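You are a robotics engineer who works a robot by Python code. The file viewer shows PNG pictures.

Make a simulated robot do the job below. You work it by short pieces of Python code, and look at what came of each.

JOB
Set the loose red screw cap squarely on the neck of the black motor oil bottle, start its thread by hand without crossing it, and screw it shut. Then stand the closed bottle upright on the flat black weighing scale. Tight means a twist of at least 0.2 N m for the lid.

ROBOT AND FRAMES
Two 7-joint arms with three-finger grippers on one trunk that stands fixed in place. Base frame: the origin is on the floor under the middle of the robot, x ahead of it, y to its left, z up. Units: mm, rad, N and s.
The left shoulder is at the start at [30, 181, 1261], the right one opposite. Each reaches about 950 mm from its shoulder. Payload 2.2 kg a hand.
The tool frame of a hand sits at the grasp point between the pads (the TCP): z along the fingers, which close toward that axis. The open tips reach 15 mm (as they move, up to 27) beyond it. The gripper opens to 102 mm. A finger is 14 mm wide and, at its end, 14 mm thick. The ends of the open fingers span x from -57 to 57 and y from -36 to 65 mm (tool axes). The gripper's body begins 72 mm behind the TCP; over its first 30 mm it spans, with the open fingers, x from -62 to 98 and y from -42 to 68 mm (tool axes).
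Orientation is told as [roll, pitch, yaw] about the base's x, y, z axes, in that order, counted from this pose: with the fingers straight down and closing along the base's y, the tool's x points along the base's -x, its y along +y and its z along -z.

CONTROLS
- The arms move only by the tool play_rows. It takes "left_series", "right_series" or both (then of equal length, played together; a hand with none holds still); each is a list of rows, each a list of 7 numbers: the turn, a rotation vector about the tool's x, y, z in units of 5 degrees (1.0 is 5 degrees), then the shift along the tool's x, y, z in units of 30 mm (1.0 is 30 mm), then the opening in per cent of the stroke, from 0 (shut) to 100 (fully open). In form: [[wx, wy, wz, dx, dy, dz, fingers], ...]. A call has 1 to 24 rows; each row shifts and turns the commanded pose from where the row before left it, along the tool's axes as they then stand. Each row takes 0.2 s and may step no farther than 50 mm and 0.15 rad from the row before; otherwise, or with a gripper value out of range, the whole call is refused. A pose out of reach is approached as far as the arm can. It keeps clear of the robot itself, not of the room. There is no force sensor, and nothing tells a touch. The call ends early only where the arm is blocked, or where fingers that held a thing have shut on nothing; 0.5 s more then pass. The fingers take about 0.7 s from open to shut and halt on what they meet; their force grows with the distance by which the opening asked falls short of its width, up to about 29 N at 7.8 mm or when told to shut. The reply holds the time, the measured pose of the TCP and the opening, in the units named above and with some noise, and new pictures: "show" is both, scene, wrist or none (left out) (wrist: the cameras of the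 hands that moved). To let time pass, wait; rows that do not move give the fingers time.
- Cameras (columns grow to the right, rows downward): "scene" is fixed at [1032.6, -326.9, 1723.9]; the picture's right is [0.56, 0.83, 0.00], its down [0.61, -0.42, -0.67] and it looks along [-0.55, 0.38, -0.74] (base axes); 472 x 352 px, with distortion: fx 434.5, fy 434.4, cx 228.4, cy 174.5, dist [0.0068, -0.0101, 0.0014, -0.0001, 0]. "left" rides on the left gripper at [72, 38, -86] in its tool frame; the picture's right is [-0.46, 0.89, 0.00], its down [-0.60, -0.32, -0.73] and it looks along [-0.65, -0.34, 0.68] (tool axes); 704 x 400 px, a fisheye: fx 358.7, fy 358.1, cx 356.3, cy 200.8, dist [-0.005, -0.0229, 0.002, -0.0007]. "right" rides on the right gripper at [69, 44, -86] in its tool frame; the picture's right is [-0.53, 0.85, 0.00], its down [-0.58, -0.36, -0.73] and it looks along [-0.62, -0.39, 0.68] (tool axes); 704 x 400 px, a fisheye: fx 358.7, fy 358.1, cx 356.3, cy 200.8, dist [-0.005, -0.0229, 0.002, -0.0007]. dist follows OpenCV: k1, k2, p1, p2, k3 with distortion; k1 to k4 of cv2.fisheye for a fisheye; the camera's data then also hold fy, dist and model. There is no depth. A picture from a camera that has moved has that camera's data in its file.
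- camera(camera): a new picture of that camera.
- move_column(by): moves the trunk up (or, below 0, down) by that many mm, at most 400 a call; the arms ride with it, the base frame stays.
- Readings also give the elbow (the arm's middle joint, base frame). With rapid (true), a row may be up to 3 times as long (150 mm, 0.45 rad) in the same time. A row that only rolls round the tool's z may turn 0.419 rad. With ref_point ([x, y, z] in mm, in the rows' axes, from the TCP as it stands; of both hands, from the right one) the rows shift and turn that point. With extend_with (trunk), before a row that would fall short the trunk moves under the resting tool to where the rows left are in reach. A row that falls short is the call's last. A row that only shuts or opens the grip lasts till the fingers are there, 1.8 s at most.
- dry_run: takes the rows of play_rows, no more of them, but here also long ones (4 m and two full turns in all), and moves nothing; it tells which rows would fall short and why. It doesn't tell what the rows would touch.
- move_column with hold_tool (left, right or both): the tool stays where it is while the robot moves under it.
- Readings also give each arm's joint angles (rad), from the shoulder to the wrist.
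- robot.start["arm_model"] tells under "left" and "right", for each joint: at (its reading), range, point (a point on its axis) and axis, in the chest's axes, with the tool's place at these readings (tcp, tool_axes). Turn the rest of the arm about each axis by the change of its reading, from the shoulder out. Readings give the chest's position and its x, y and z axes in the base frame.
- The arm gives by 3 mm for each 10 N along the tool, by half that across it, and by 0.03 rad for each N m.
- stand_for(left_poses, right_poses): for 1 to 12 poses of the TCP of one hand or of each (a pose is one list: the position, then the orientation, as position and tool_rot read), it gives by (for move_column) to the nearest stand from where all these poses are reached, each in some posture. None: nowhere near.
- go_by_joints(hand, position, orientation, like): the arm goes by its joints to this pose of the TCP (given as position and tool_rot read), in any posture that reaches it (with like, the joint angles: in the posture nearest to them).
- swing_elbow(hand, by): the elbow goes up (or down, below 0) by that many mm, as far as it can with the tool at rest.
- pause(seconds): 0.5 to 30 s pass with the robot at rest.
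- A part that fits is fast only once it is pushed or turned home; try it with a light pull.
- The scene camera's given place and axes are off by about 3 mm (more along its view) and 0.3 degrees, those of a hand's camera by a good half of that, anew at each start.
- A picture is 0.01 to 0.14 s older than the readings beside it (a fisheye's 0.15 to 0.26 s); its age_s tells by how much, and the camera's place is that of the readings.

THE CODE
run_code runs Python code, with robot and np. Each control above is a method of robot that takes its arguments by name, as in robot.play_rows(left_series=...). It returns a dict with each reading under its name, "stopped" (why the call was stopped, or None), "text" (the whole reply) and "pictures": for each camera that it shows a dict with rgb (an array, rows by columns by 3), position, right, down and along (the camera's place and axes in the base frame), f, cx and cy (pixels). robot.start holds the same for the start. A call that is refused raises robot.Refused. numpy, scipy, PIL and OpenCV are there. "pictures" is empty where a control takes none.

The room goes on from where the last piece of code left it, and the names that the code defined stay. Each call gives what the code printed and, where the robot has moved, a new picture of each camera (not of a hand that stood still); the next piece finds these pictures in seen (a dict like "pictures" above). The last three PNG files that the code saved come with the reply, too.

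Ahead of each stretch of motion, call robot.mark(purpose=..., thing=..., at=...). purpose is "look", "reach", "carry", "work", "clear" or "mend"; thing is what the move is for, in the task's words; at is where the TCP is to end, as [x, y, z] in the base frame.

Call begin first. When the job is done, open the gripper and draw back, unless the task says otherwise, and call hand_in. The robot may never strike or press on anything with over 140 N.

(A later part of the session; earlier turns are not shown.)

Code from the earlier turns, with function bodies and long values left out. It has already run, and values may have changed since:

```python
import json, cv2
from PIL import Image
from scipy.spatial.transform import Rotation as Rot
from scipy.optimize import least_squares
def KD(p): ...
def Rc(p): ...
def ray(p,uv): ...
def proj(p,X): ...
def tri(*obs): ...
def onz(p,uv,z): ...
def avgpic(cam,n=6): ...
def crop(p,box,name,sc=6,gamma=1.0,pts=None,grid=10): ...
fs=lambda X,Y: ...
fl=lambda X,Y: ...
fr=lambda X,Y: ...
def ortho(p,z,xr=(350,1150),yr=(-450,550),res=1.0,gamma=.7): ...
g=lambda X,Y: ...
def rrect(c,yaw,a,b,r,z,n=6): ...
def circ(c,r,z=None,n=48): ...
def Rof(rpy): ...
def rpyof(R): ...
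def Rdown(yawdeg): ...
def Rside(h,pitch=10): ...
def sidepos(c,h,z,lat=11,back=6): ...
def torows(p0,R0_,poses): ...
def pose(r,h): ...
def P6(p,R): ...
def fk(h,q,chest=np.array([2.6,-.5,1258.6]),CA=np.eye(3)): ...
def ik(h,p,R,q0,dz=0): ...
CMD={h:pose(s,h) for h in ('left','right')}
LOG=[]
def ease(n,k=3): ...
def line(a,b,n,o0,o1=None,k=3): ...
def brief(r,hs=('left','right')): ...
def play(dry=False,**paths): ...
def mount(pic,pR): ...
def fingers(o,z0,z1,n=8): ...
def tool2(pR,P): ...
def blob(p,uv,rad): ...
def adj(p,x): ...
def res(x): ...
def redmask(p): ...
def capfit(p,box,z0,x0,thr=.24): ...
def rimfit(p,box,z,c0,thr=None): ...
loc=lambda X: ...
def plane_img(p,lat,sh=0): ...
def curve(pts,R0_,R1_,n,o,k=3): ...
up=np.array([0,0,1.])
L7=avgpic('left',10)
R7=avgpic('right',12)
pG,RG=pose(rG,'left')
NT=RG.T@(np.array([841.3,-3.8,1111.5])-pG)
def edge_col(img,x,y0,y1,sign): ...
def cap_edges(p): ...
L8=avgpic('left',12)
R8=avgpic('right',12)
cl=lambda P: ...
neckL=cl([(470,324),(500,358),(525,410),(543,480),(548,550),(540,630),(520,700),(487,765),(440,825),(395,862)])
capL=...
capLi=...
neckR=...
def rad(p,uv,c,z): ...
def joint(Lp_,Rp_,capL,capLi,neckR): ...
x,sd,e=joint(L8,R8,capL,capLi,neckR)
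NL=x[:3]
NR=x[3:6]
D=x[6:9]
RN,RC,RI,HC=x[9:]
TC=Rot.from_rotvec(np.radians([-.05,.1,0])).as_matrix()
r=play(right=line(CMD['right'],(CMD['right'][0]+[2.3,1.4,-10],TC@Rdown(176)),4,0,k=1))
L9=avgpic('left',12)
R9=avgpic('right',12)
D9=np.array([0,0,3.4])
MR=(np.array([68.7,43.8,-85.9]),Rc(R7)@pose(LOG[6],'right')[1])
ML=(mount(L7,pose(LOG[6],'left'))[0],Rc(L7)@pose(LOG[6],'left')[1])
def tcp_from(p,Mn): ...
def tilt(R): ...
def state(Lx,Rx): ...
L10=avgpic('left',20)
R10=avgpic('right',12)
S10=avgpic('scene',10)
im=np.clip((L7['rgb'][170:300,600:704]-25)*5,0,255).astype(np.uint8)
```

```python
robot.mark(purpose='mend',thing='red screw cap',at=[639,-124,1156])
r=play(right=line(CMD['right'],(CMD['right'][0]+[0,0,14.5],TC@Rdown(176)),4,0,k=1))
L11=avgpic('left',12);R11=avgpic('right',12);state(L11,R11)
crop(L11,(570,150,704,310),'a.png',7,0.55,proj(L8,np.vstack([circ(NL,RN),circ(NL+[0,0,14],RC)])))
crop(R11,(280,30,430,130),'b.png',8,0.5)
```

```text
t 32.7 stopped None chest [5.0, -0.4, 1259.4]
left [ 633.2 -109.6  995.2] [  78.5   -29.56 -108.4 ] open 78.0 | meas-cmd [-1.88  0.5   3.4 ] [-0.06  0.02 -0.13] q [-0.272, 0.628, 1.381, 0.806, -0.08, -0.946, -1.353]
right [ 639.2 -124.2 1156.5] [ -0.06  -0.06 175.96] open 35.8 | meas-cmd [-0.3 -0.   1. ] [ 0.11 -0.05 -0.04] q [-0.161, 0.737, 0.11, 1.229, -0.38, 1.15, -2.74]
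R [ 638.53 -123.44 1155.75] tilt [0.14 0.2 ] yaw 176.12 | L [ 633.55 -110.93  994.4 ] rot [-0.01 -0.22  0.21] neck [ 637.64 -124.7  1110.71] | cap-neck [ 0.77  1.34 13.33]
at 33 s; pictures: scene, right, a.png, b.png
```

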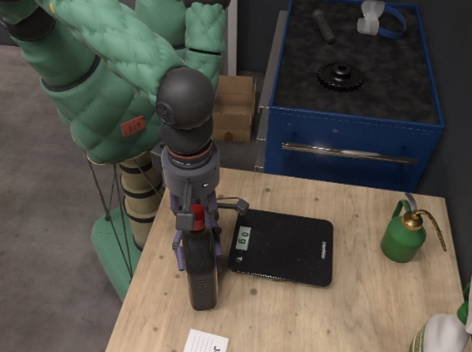

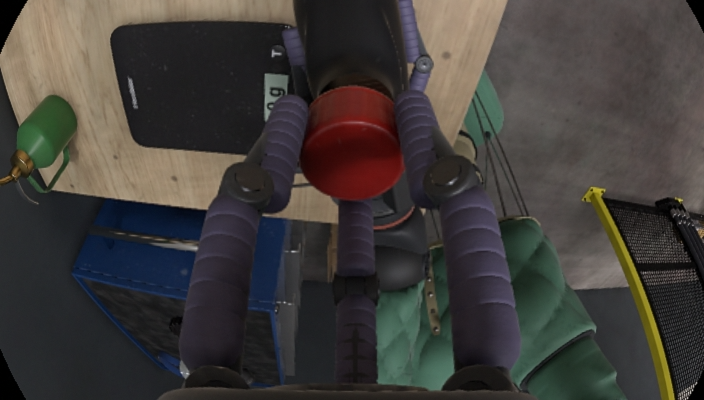

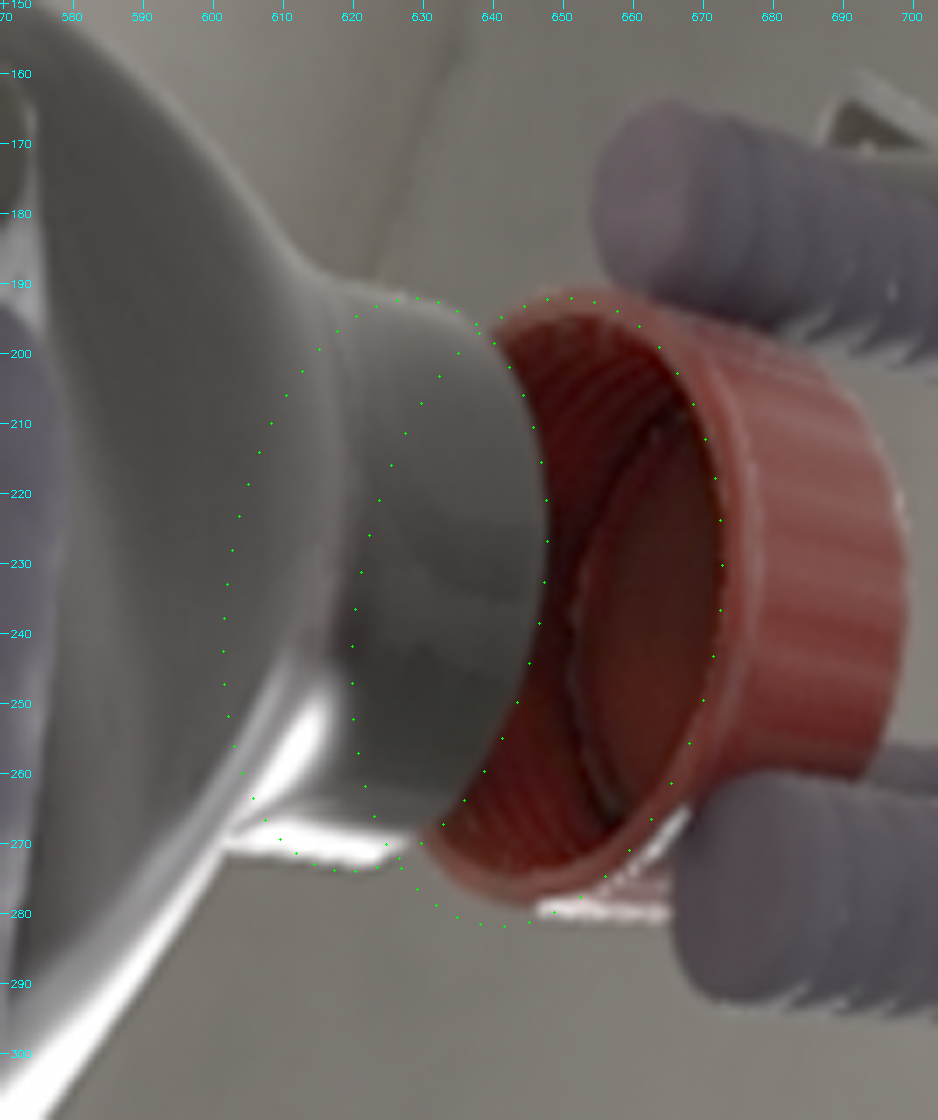

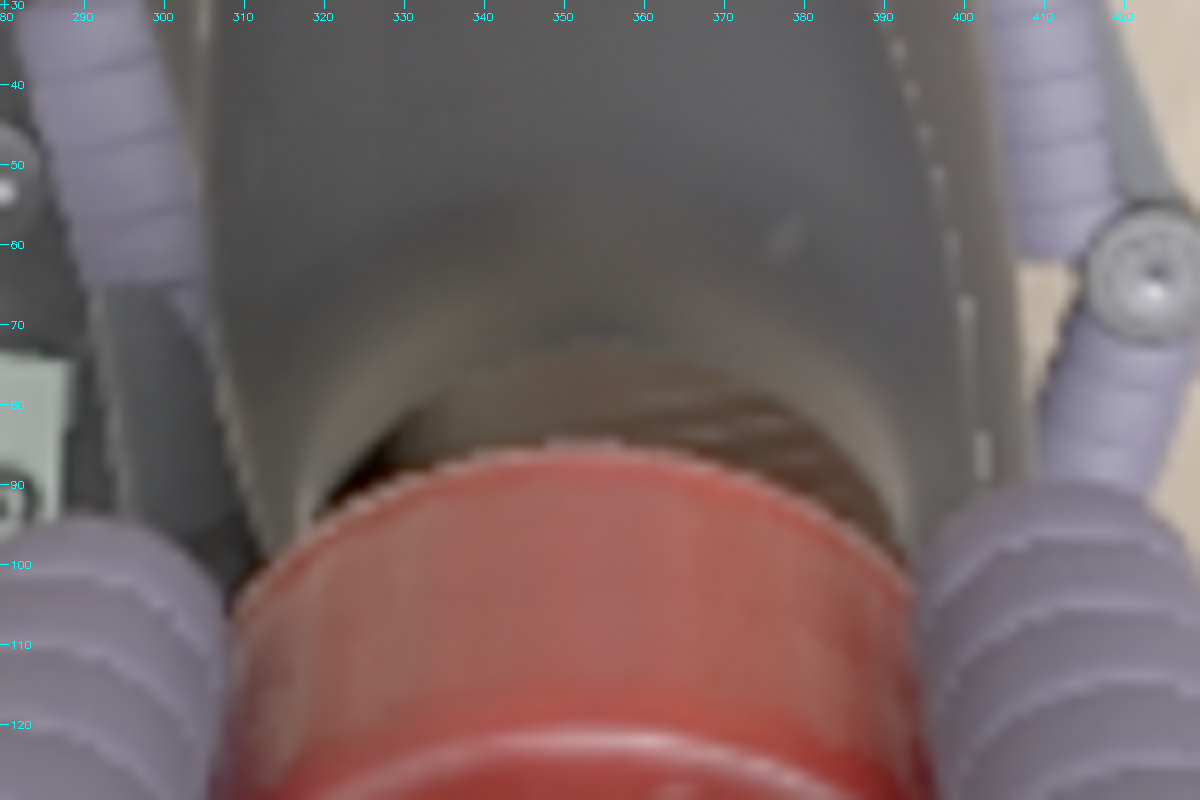

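```python
capL2=cl([(497,328),(530,299),(585,285),(630,292),(680,325),(725,395),(753,480),(762,560),(752,650),(727,740),(655,845),(605,885),(535,903),(480,893),(445,868),(426,836)])
capLi2=cl([(515,350),(545,323),(585,314),(620,321),(665,356),(702,425),(722,510),(720,610),(695,710),(650,798),(600,848),(540,873),(490,867),(455,841)])
neckR2=np.array([(325,500),(350,462),(385,428),(430,398),(500,363),(600,348),(680,358),(750,385),(810,425),(860,475),(892,530)])/8-.5+[280,30]
Lq=dict(L8)
x,sd,e=joint(Lq,R11,capL2,capLi2,neckR2);print(x,sd,e,sep='\n')
crop(L11,(570,150,704,310),'a.png',7,0.55,proj(L8,np.vstack([circ(x[:3],x[9]),circ(x[:3]+x[6:9],x[10])])))
crop(R11,(280,30,430,130),'b.png',8,0.5,proj(R11,np.vstack([circ(x[3:6],x[9]-.4),circ(x[3:6]+x[6:9],x[10])])))
```

```text
[ 634.45 -117.98 1107.41  637.58 -122.23 1109.14    1.14    0.44   16.81   17.1    19.57   17.18   19.81]
[0.41 1.   0.92 0.64 0.5  1.44 0.21 0.29 0.44 0.16 0.17 0.16 0.76]
0.9313509851332438
at 33 s; pictures: a.png, b.png
```

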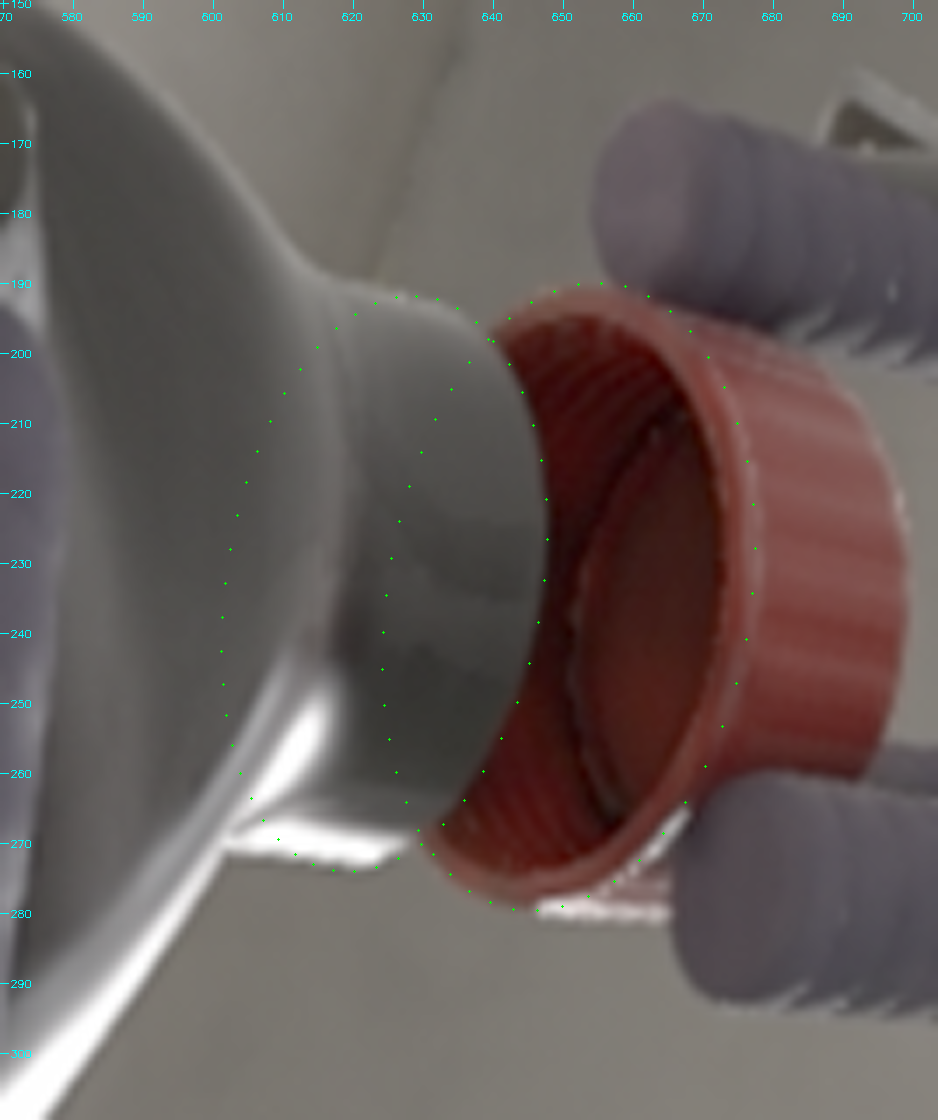

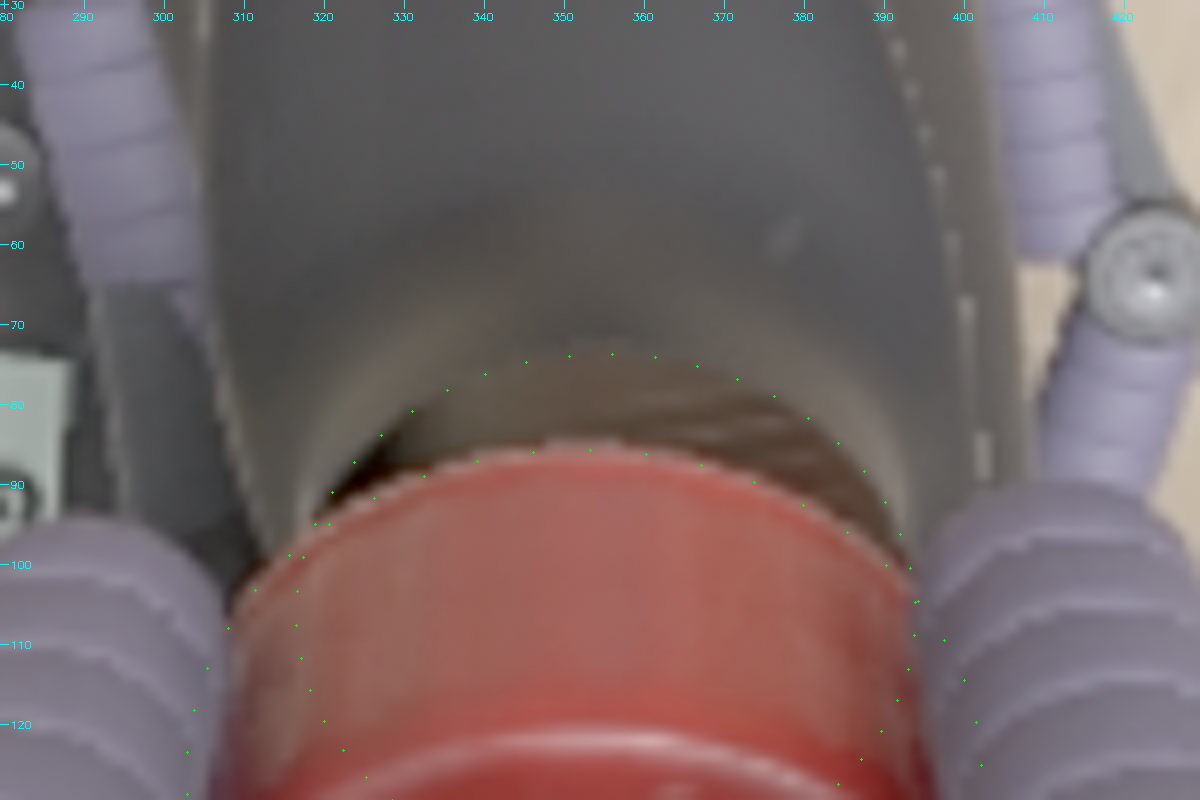

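```python
robot.mark(purpose='carry',thing='red screw cap',at=[638,-125,1149])
p0=CMD['right'][0];Rr=CMD['right'][1]
P=[(p0+d,Rr,0) for d in ([-.8,-.3,-.8],[-1.1,-.42,-2],[-1.1,-.42,-3.5],[-1.1,-.42,-5],[-1.1,-.42,-6.5])]
r=play(right=P)
L12=avgpic('left',12);R12=avgpic('right',12);state(L12,R12)
NL=x[:3];RN,RC=x[9:11]
crop(L12,(570,150,704,310),'a.png',7,0.55,proj(L8,np.vstack([circ(NL,RN),circ(NL+[0,0,10.3],RC)])))
crop(R12,(280,30,430,130),'b.png',8,0.5)
```

```text
t 33.8 stopped None chest [4.6, -0.4, 1259.5]
left [ 633.4 -109.7  995.1] [  78.44  -29.62 -108.29] open 78.0 | meas-cmd [-1.68  0.4   3.3 ] [-0.1   0.08 -0.04] q [-0.272, 0.63, 1.379, 0.806, -0.079, -0.942, -1.354]
right [ 637.9 -124.  1153.1] [  0.06   0.06 175.9 ] open 35.8 | meas-cmd [-0.5   0.62  4.1 ] [-0.01 -0.15 -0.1 ] q [-0.161, 0.737, 0.113, 1.234, -0.384, 1.141, -2.735]
R [ 638.25 -124.21 1152.44] tilt [0.07 0.07] yaw 176.08 | L [ 633.11 -110.86  993.3 ] rot [ 0.02 -0.02  0.16] neck [ 637.6  -124.68 1109.59] | cap-neck [ 0.61  0.51 11.15]
at 34 s; pictures: scene, right, a.png, b.png
```

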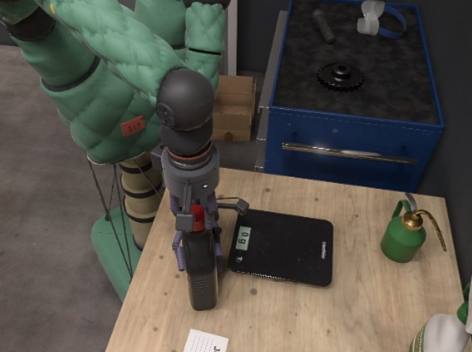

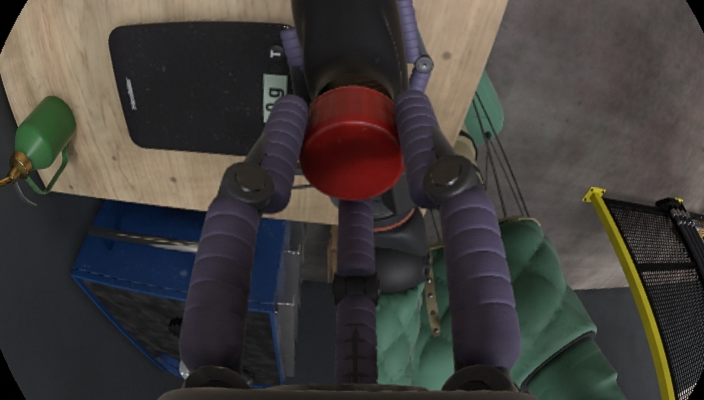

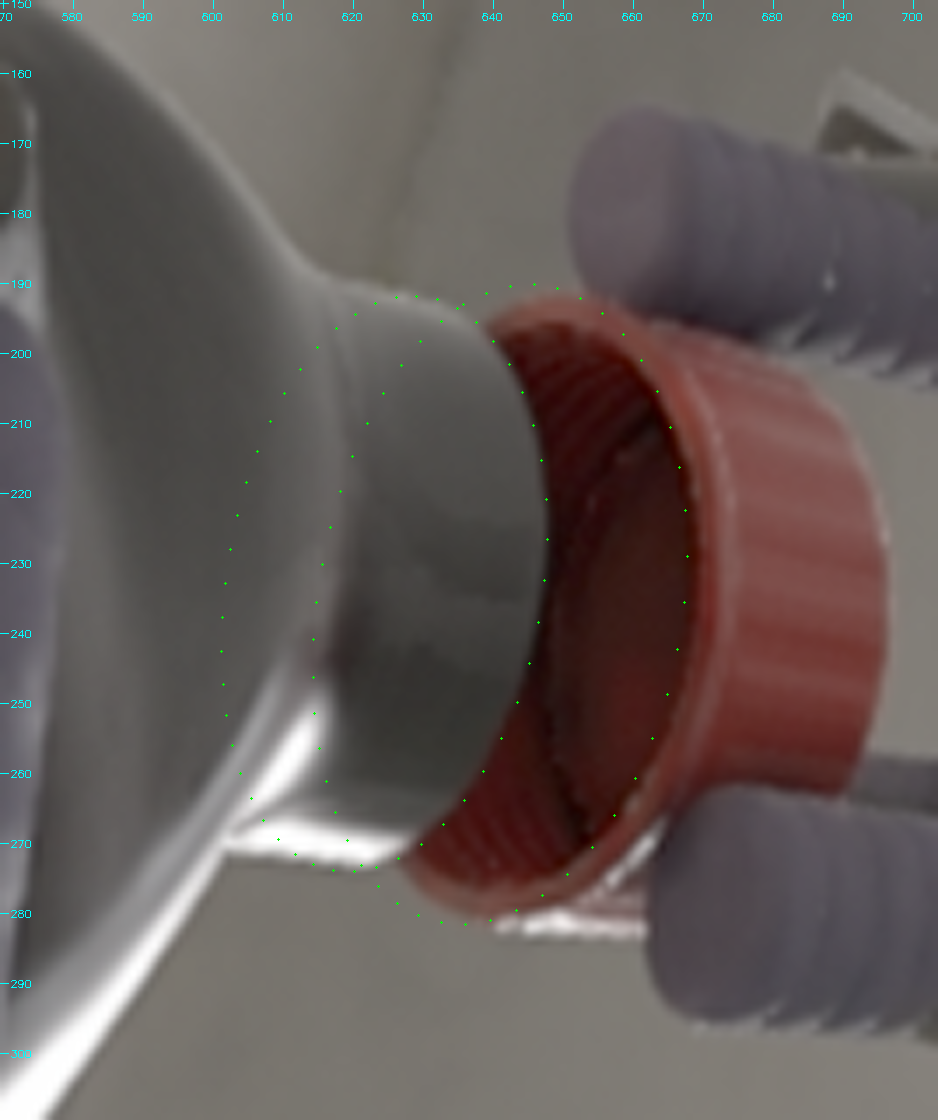

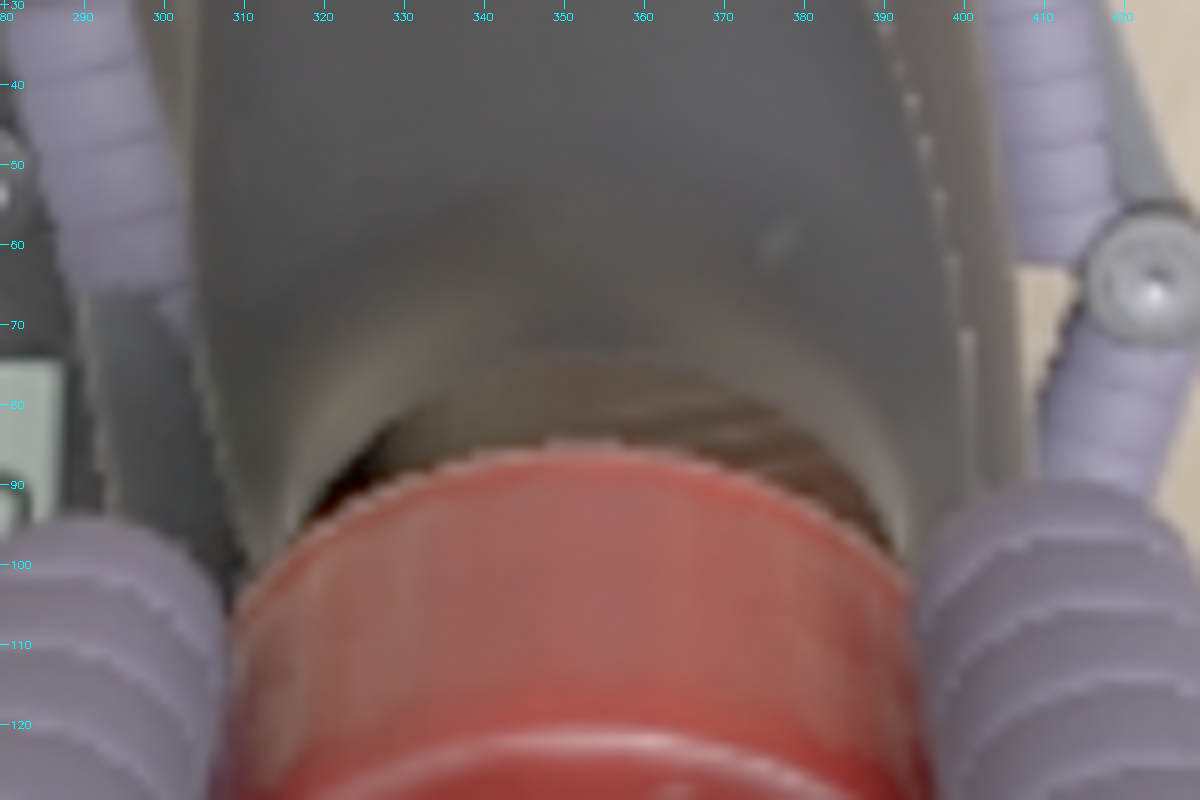

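```python
YAW=176.
def turn(deg,dz,n,dxy=(0,0),o=0,k=2):
    global YAW
    p0=CMD['right'][0];P=[(p0+np.array([dxy[0],dxy[1],dz])*t,TC@Rdown(YAW-deg*t),o) for t in ease(n,k)]
    YAW-=deg;return P
def look(dz=None):
    Lx=avgpic('left',8);Rx=avgpic('right',8);state(Lx,Rx)
    crop(Lx,(570,150,704,310),'a.png',6,0.55,None if dz is None else proj(L8,np.vstack([circ(NL+[0,0,dz],RC)])))
    crop(Rx,(270,30,440,215),'b.png',5,0.55)
    return Lx,Rx
robot.mark(purpose='work',thing='red screw cap',at=[638,-124,1148])
r=play(right=turn(90,0,9,(-.3,-.3)))
L13,R13=look(13.4)
```

```text
t 36.4 stopped None chest [4.9, -0.3, 1259.4]
left [ 633.2 -109.6  995.2] [  78.44  -29.56 -108.4 ] open 78.0 | meas-cmd [-1.88  0.5   3.4 ] [-0.05  0.07 -0.16] q [-0.272, 0.628, 1.381, 0.806, -0.08, -0.944, -1.353]
right [ 636.7 -124.4 1149.2] [ 0.    0.06 86.23] open 35.8 | meas-cmd [-1.4   0.52  0.2 ] [-0.01 -0.1   0.23] q [-0.157, 0.709, 0.176, 1.208, -0.386, 1.133, -1.168]
R [ 637.33 -124.86 1148.64] tilt [ 0.05 -0.22] yaw 86.34 | L [ 633.48 -110.45  994.66] rot [-0.01 -0.17  0.18] neck [ 637.69 -124.21 1110.98] | cap-neck [-0.24 -0.63  5.96]
at 36 s; pictures: scene, right, a.png, b.png
```

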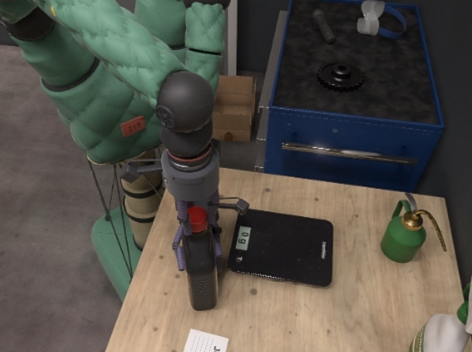

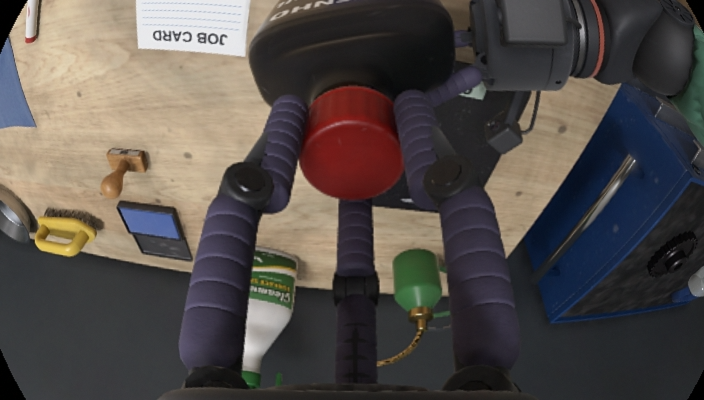

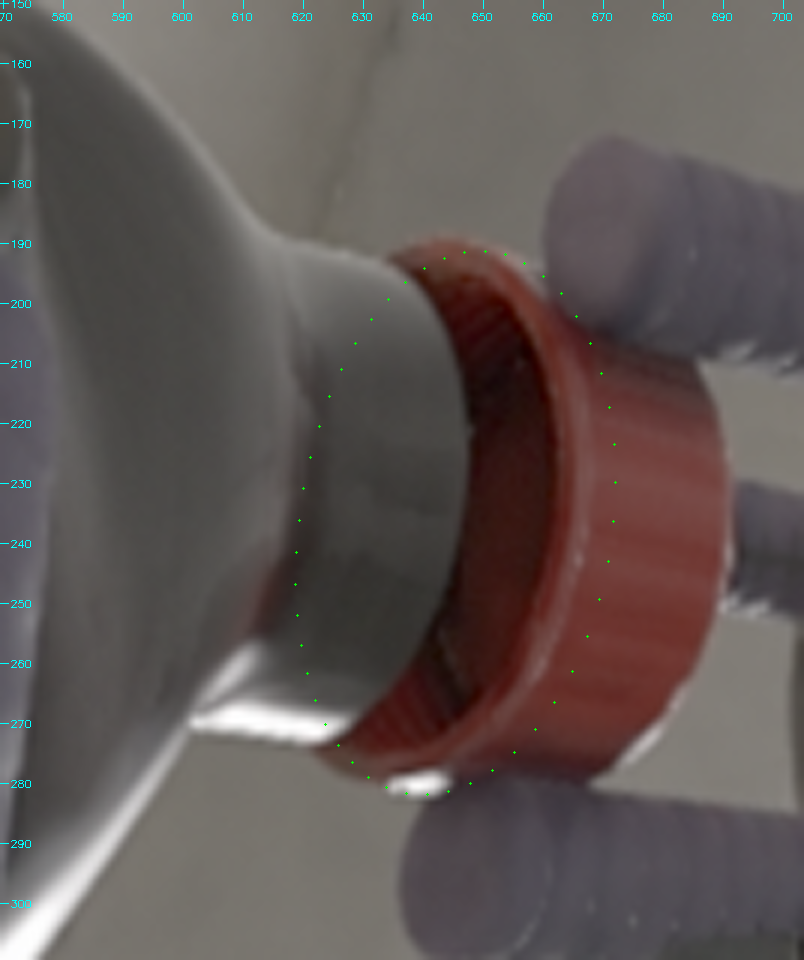

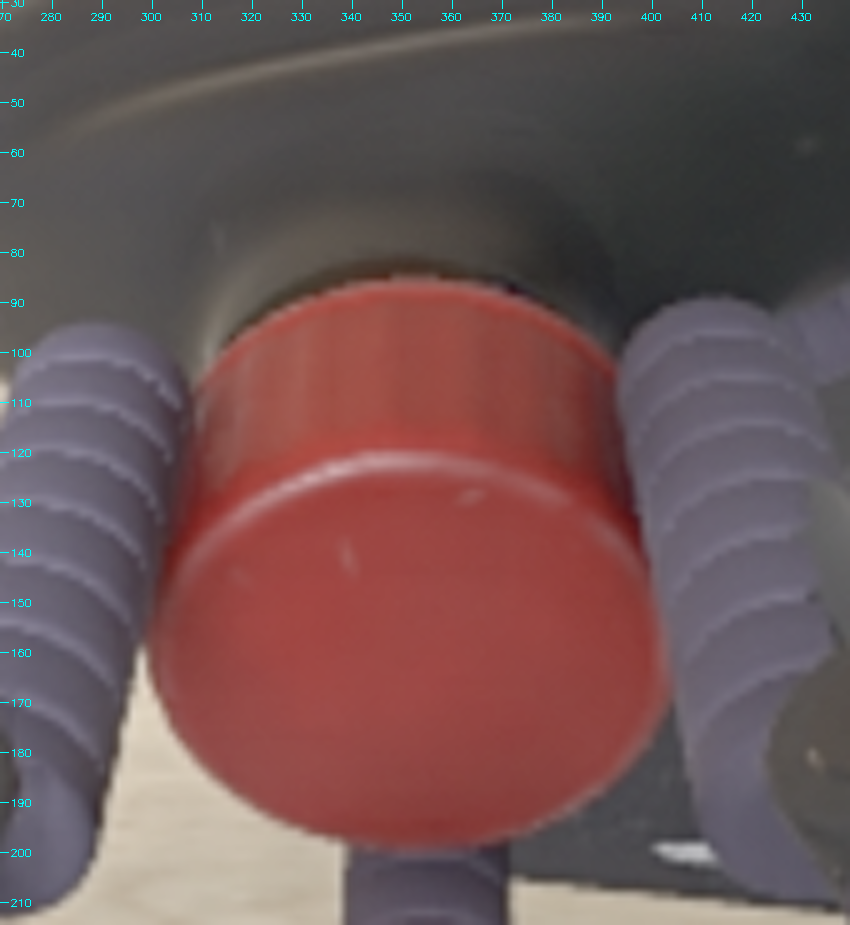

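```python
r=play(right=turn(0,-4.5,3,k=1))
L14,R14=look(5)
```

```text
t 37.4 stopped None chest [4.9, -0.3, 1259.4]
left [ 633.1 -109.6  995.2] [  78.55  -29.56 -108.4 ] open 78.0 | meas-cmd [-1.98  0.5   3.4 ] [-0.08 -0.03 -0.1 ] q [-0.272, 0.628, 1.381, 0.806, -0.082, -0.946, -1.353]
right [ 636.7 -125.4 1145.1] [ 0.    0.17 86.34] open 35.8 | meas-cmd [-1.4  -0.48  0.6 ] [-0.12 -0.09  0.34] q [-0.155, 0.709, 0.18, 1.21, -0.387, 1.126, -1.168]
R [ 638.93 -124.13 1145.11] tilt [ 0.02 -0.22] yaw 86.43 | L [ 633.47 -110.46  994.69] rot [-0.02 -0.19  0.17] neck [ 637.62 -124.21 1111.01] | cap-neck [1.44 0.1  2.4 ]
at 37 s; pictures: scene, right, a.png, b.png
```

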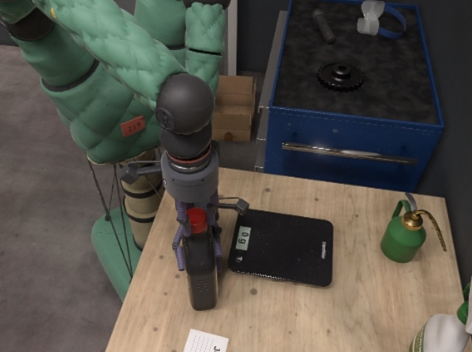

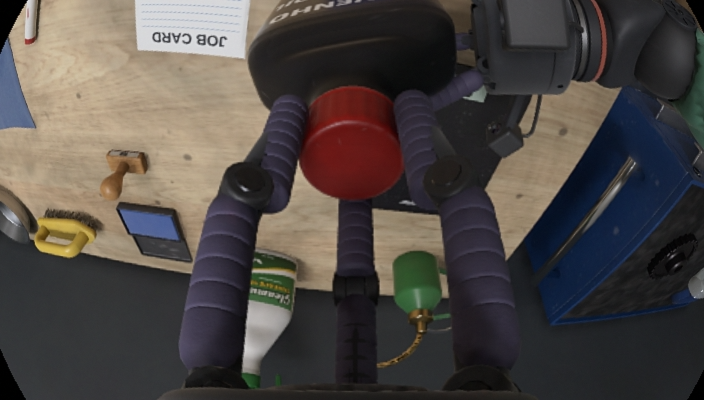

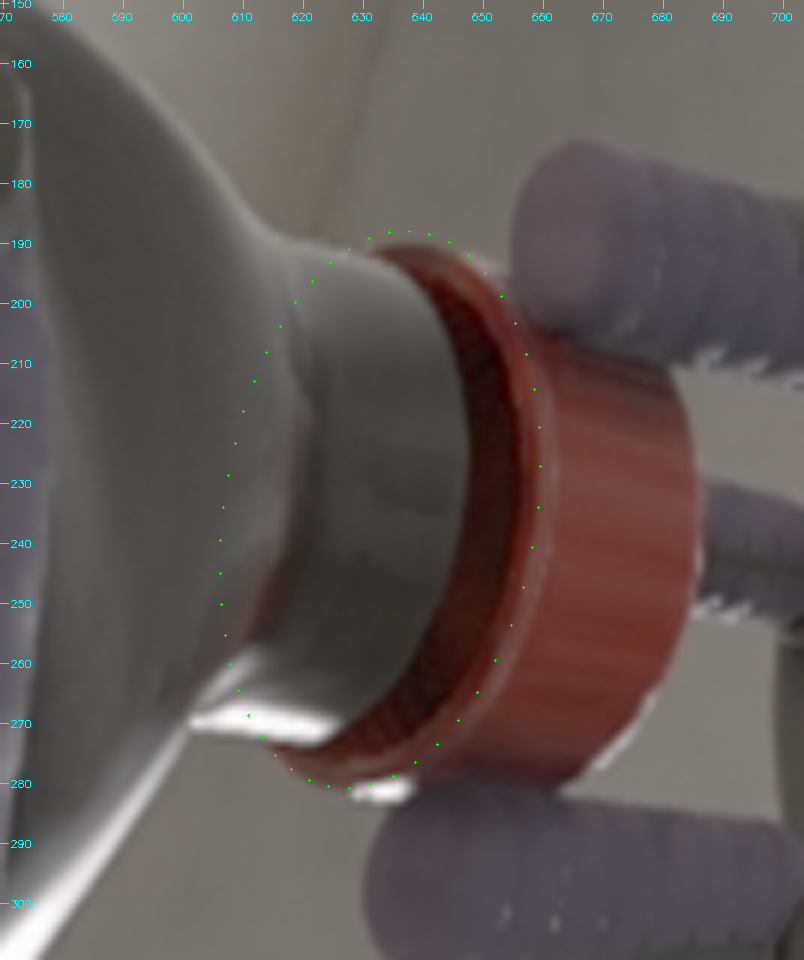

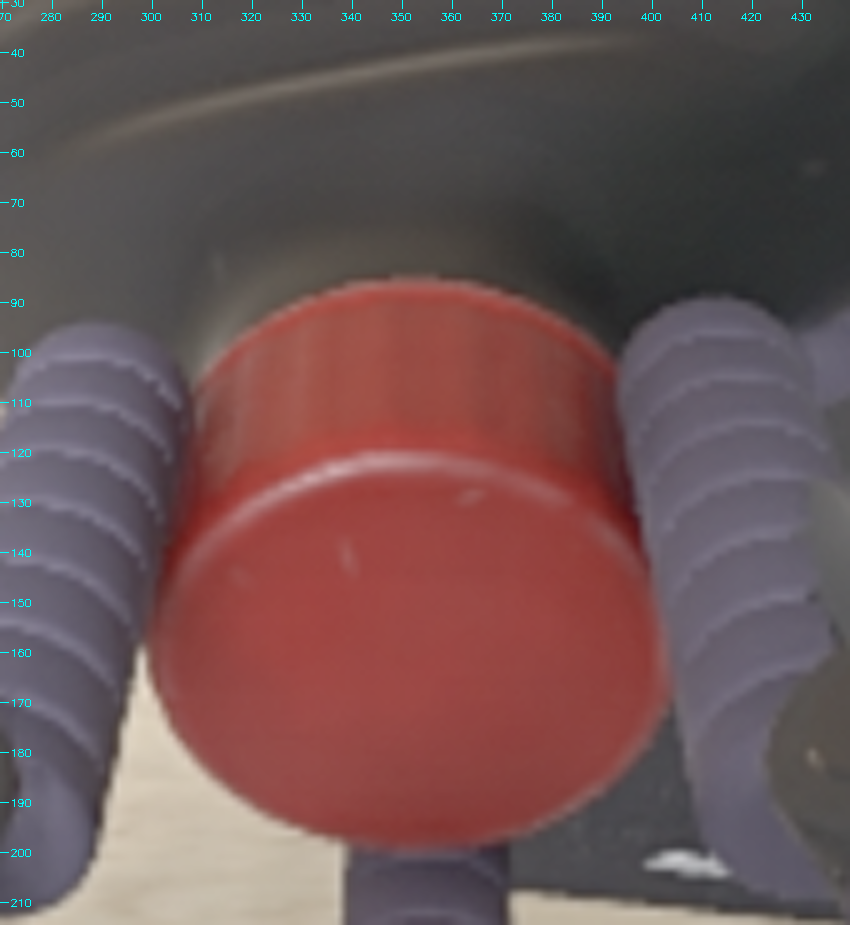

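```python
def capgap(Lx):
    a=Lx['rgb'];img=a[...,0]-a[...,1]
    E=np.array([(edge_col(img.T,y,660,703,-1),y) for y in range(226,262,2)])
    q=least_squares(lambda z:rad(L8,E,NL,NL[2]+z[0])-RC,[25]);return q.x[0]
r=play(right=turn(0,-4.5,3,k=1))
L15,R15=look(1.5)
print([round(capgap(a),2) for a in (L11,L12,L13,L14,L15)])
```

```text
t 38.5 stopped None chest [4.9, -0.4, 1259.4]
left [ 633.1 -109.6  995.2] [  78.55  -29.56 -108.4 ] open 78.0 | meas-cmd [-1.98  0.5   3.4 ] [-0.08 -0.03 -0.1 ] q [-0.272, 0.628, 1.381, 0.806, -0.08, -0.946, -1.353]
right [ 637.  -123.7 1140.8] [ 0.    0.17 86.34] open 35.8 | meas-cmd [-1.1   1.22  0.8 ] [-0.12 -0.09  0.34] q [-0.154, 0.714, 0.183, 1.21, -0.389, 1.117, -1.166]
R [ 638.27 -123.57 1139.97] tilt [ 0.12 -0.03] yaw 86.32 | L [ 633.49 -110.45  994.69] rot [-0.02 -0.18  0.18] neck [ 637.66 -124.2  1111.01] | cap-neck [ 0.63  0.7  -2.74]
[np.float64(34.6), np.float64(32.5), np.float64(28.04), np.float64(24.29), np.float64(20.21)]
at 39 s; pictures: scene, right, a.png, b.png
```

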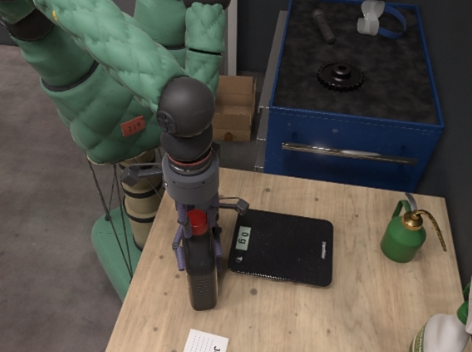

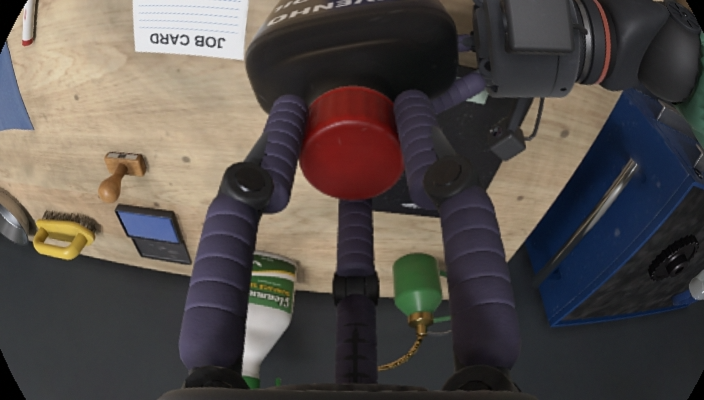

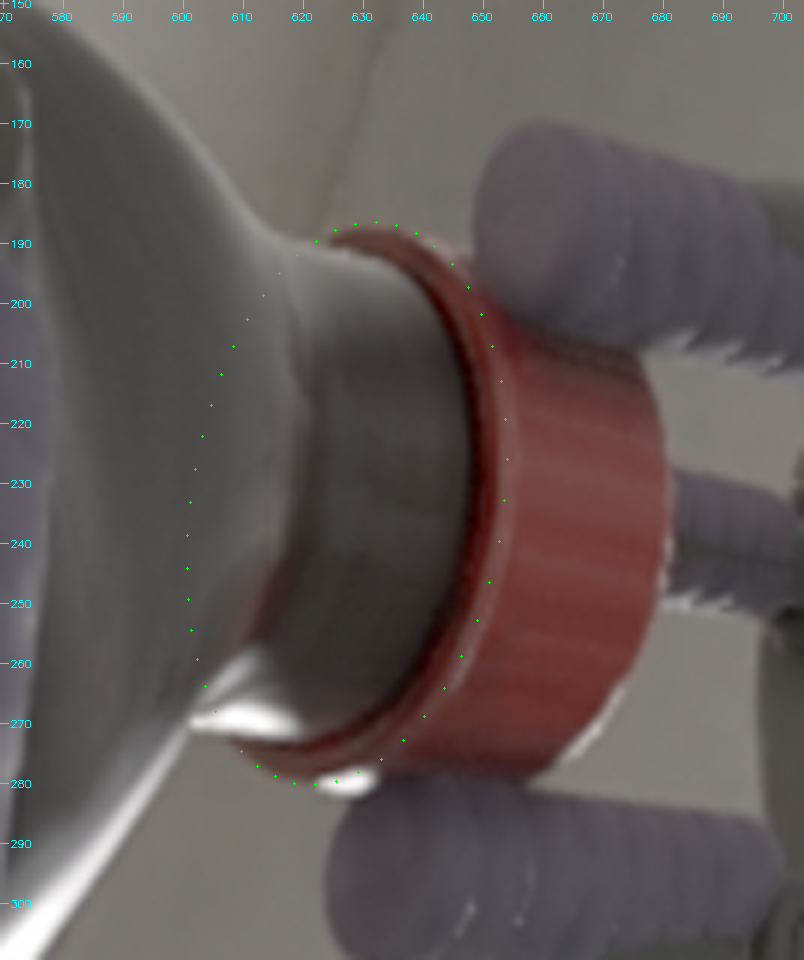

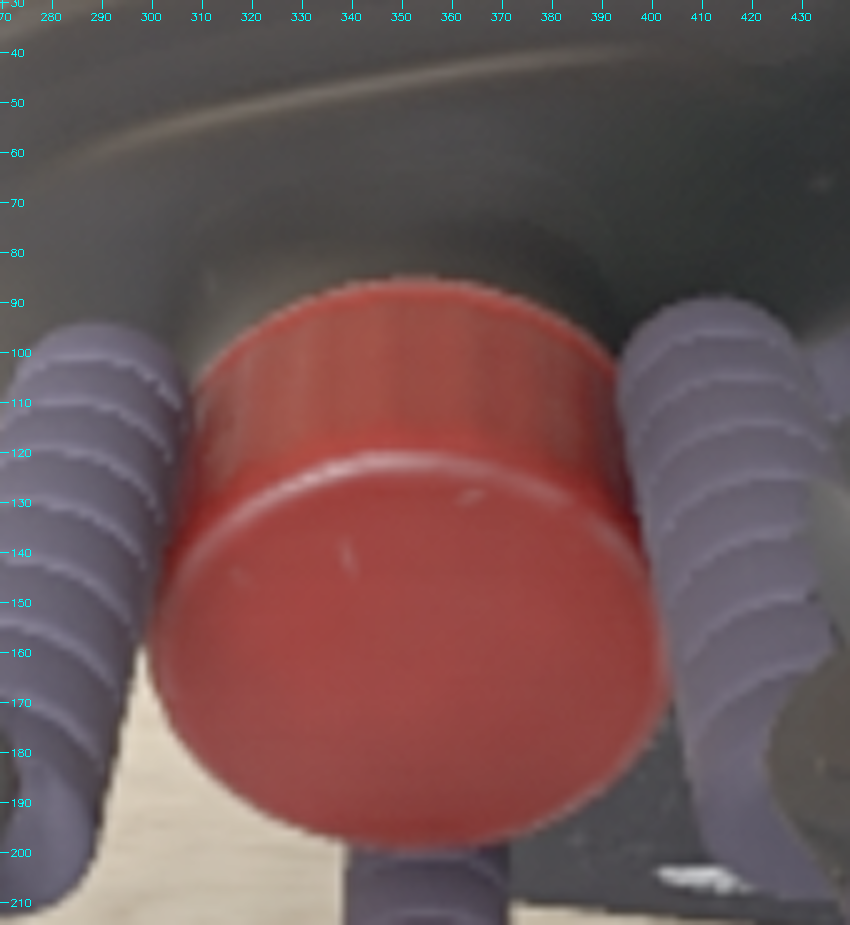

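```python
r=play(right=turn(0,-4.5,3,k=1))
L16,R16=look(-2)
print(round(capgap(L16),2))
```

```text
t 39.4 stopped None chest [4.7, -0.3, 1259.4]
left [ 633.2 -109.2  995.3] [  78.67  -29.74 -108.46] open 78.0 | meas-cmd [-1.88  0.9   3.5 ] [-0.27 -0.07 -0.1 ] q [-0.272, 0.63, 1.381, 0.806, -0.084, -0.948, -1.351]
right [ 636.9 -125.  1138.7] [ 0.17  0.4  86.29] open 35.8 | meas-cmd [-1.2  -0.08  3.2 ] [-0.34  0.1   0.29] q [-0.154, 0.723, 0.182, 1.203, -0.393, 1.122, -1.164]
R [ 638.7  -124.63 1137.21] tilt [-0.2   0.19] yaw 86.35 | L [ 633.51 -110.06  994.76] rot [-0.07 -0.28  0.18] neck [ 637.5 -123.7 1111.1] | cap-neck [ 1.1  -1.04 -5.59]
16.32
at 39 s; pictures: scene, a.png, b.png
```

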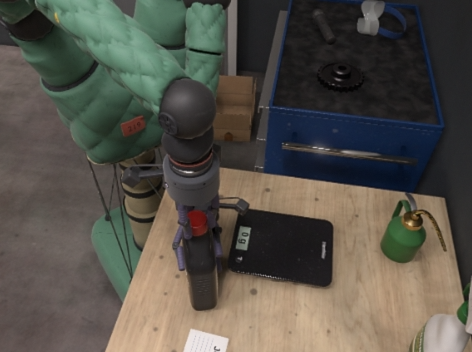

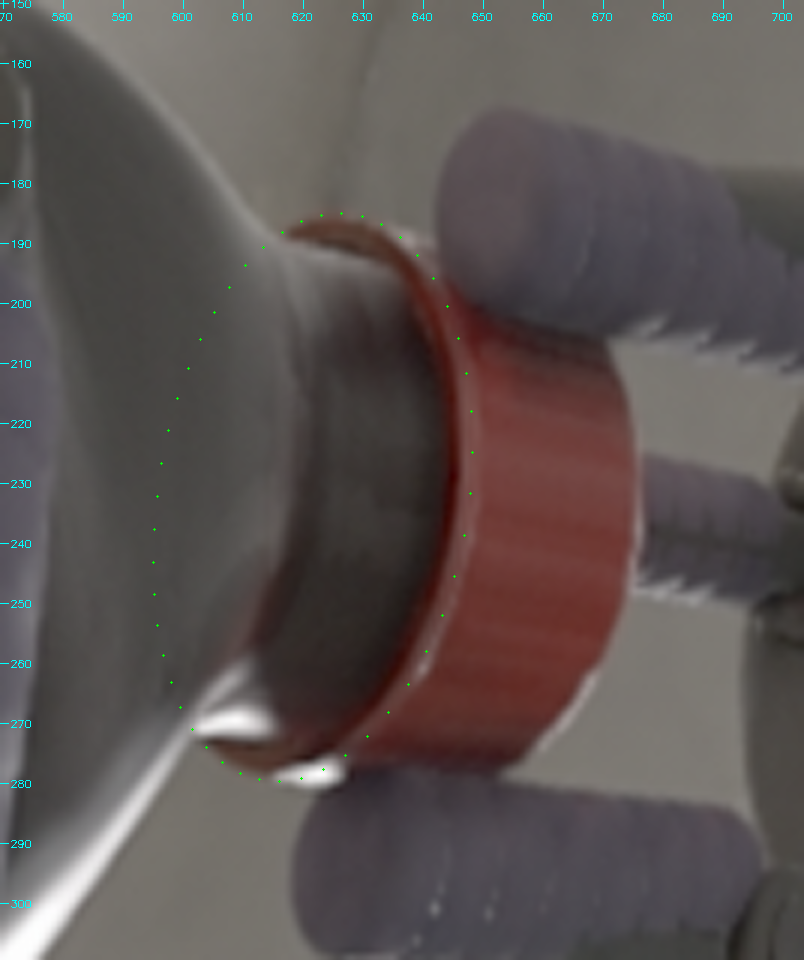

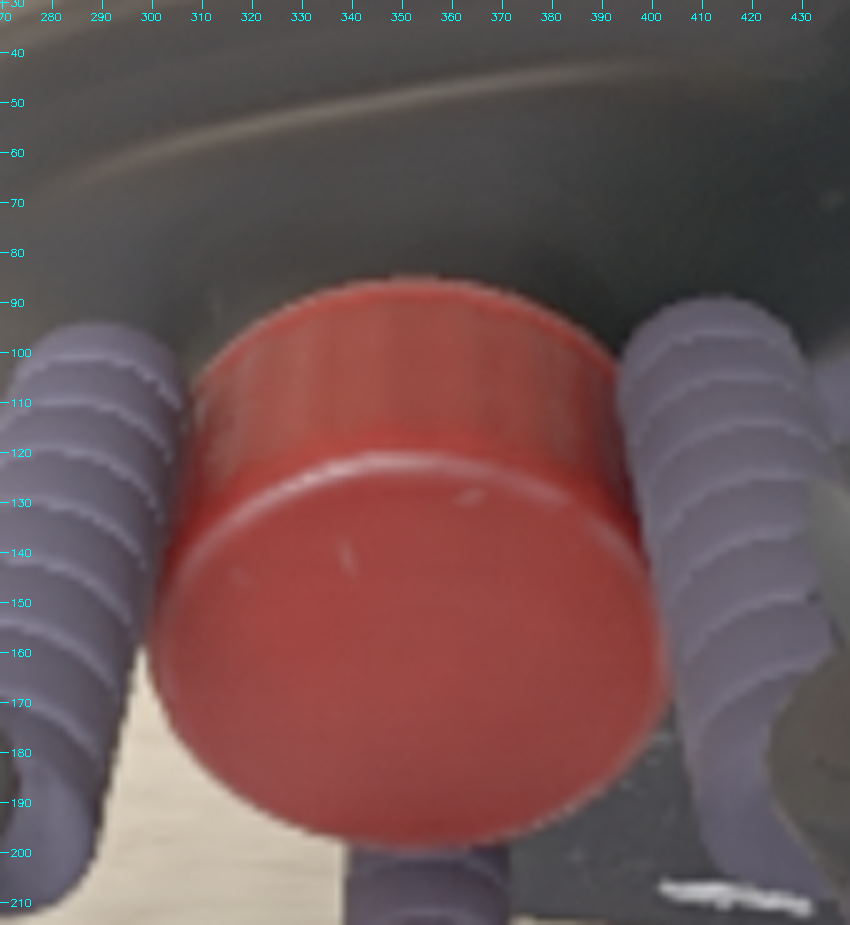

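```python
robot.mark(purpose='work',thing='red screw cap',at=[638,-124,1134])
r=play(right=turn(110,-1.5,10))
L17,R17=look(-2)
print(round(capgap(L17),2))
```

```text
t 41.9 stopped None chest [4.7, -0.2, 1259.2]
left [ 633.5 -109.3  995.2] [  78.5   -29.74 -108.4 ] open 78.0 | meas-cmd [-1.58  0.8   3.4 ] [-0.23  0.07 -0.13] q [-0.271, 0.628, 1.379, 0.806, -0.086, -0.941, -1.349]
right [ 637.5 -124.6 1136.2] [  0.4    0.06 -23.95] open 35.8 | meas-cmd [-0.6   0.32  2.2 ] [ 0.44 -0.21  0.05] q [-0.148, 0.752, 0.113, 1.253, -0.384, 1.103, 0.752]
R [ 639.   -125.2  1135.35] tilt [ 0.27 -0.08] yaw -23.8 | L [ 633.79 -109.72  995.69] rot [-0.11 -0.08 -0.02] neck [ 638.12 -123.29 1112.02] | cap-neck [ 0.91 -1.76 -8.38]
15.01
at 42 s; pictures: scene, right, a.png, b.png
```

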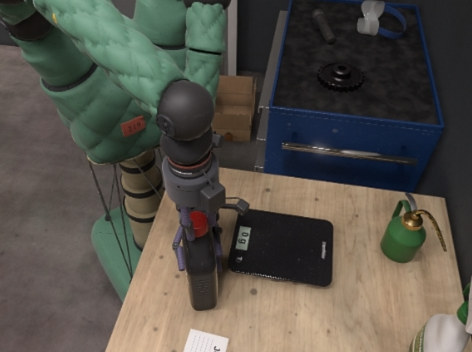

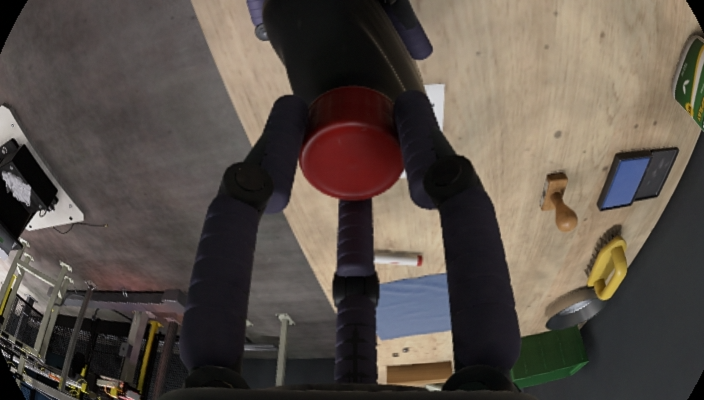

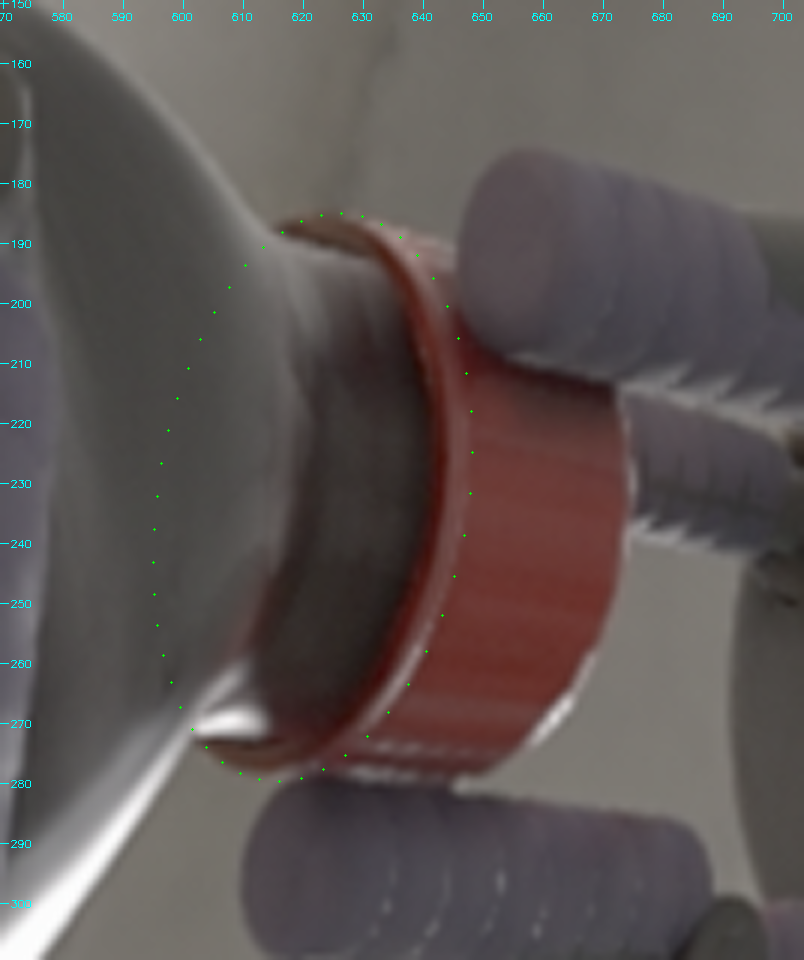

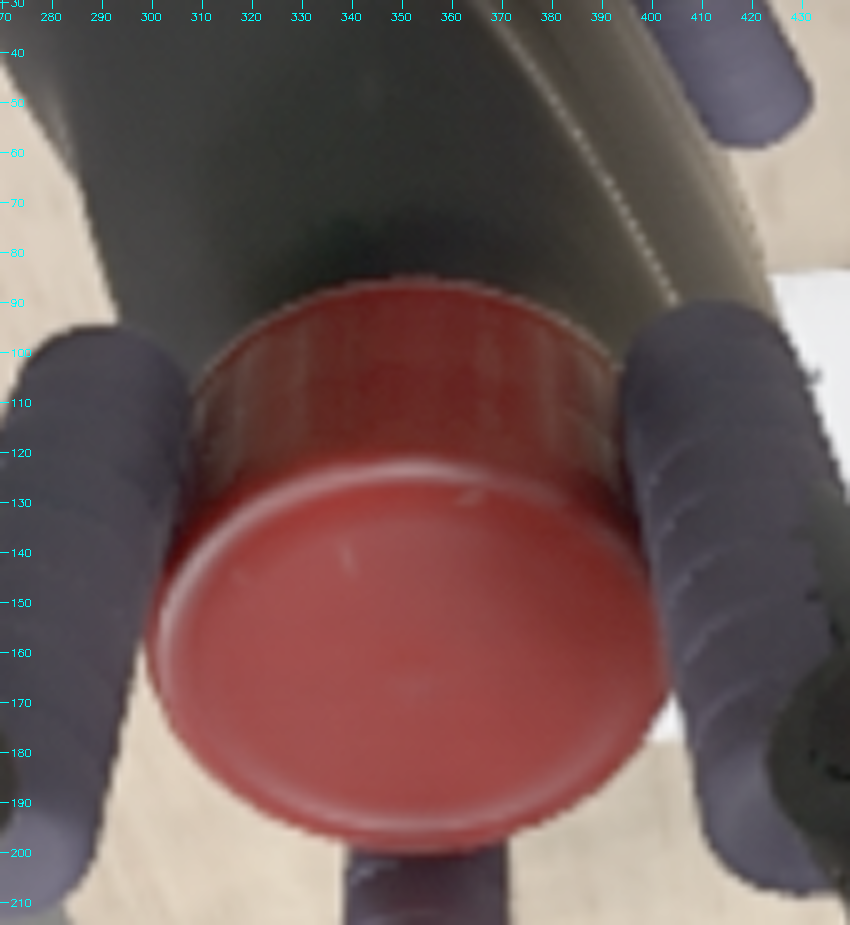

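```python
P=turn(120,-1.0,11)
d=play(dry=True,right=P);print(d)
r=play(right=P)
L18,R18=look(-2)
print(round(capgap(L18),2))
```

```text
every row is in reach
t 44.6 stopped None chest [4.9, -0.3, 1259.2]
left [ 633.3 -109.4  995.2] [  78.5   -29.62 -108.4 ] open 78.0 | meas-cmd [-1.78  0.7   3.4 ] [-0.12  0.04 -0.13] q [-0.272, 0.627, 1.381, 0.808, -0.082, -0.942, -1.353]
right [ 636.9 -124.9 1135.7] [   0.63    0.34 -143.58] open 35.8 | meas-cmd [-1.2   0.02  2.7 ] [-0.26 -0.75  0.42] q [-0.152, 0.707, 0.206, 1.206, -0.4, 1.101, 2.854]
R [ 637.8  -123.96 1135.6 ] tilt [-0.45 -0.46] yaw -143.62 | L [ 633.59 -109.77  995.67] rot [-0.03 -0.13  0.03] neck [ 637.85 -123.5  1111.99] | cap-neck [ 0.2  -0.71 -8.09]
13.83
at 45 s; pictures: scene, right, a.png, b.png
```

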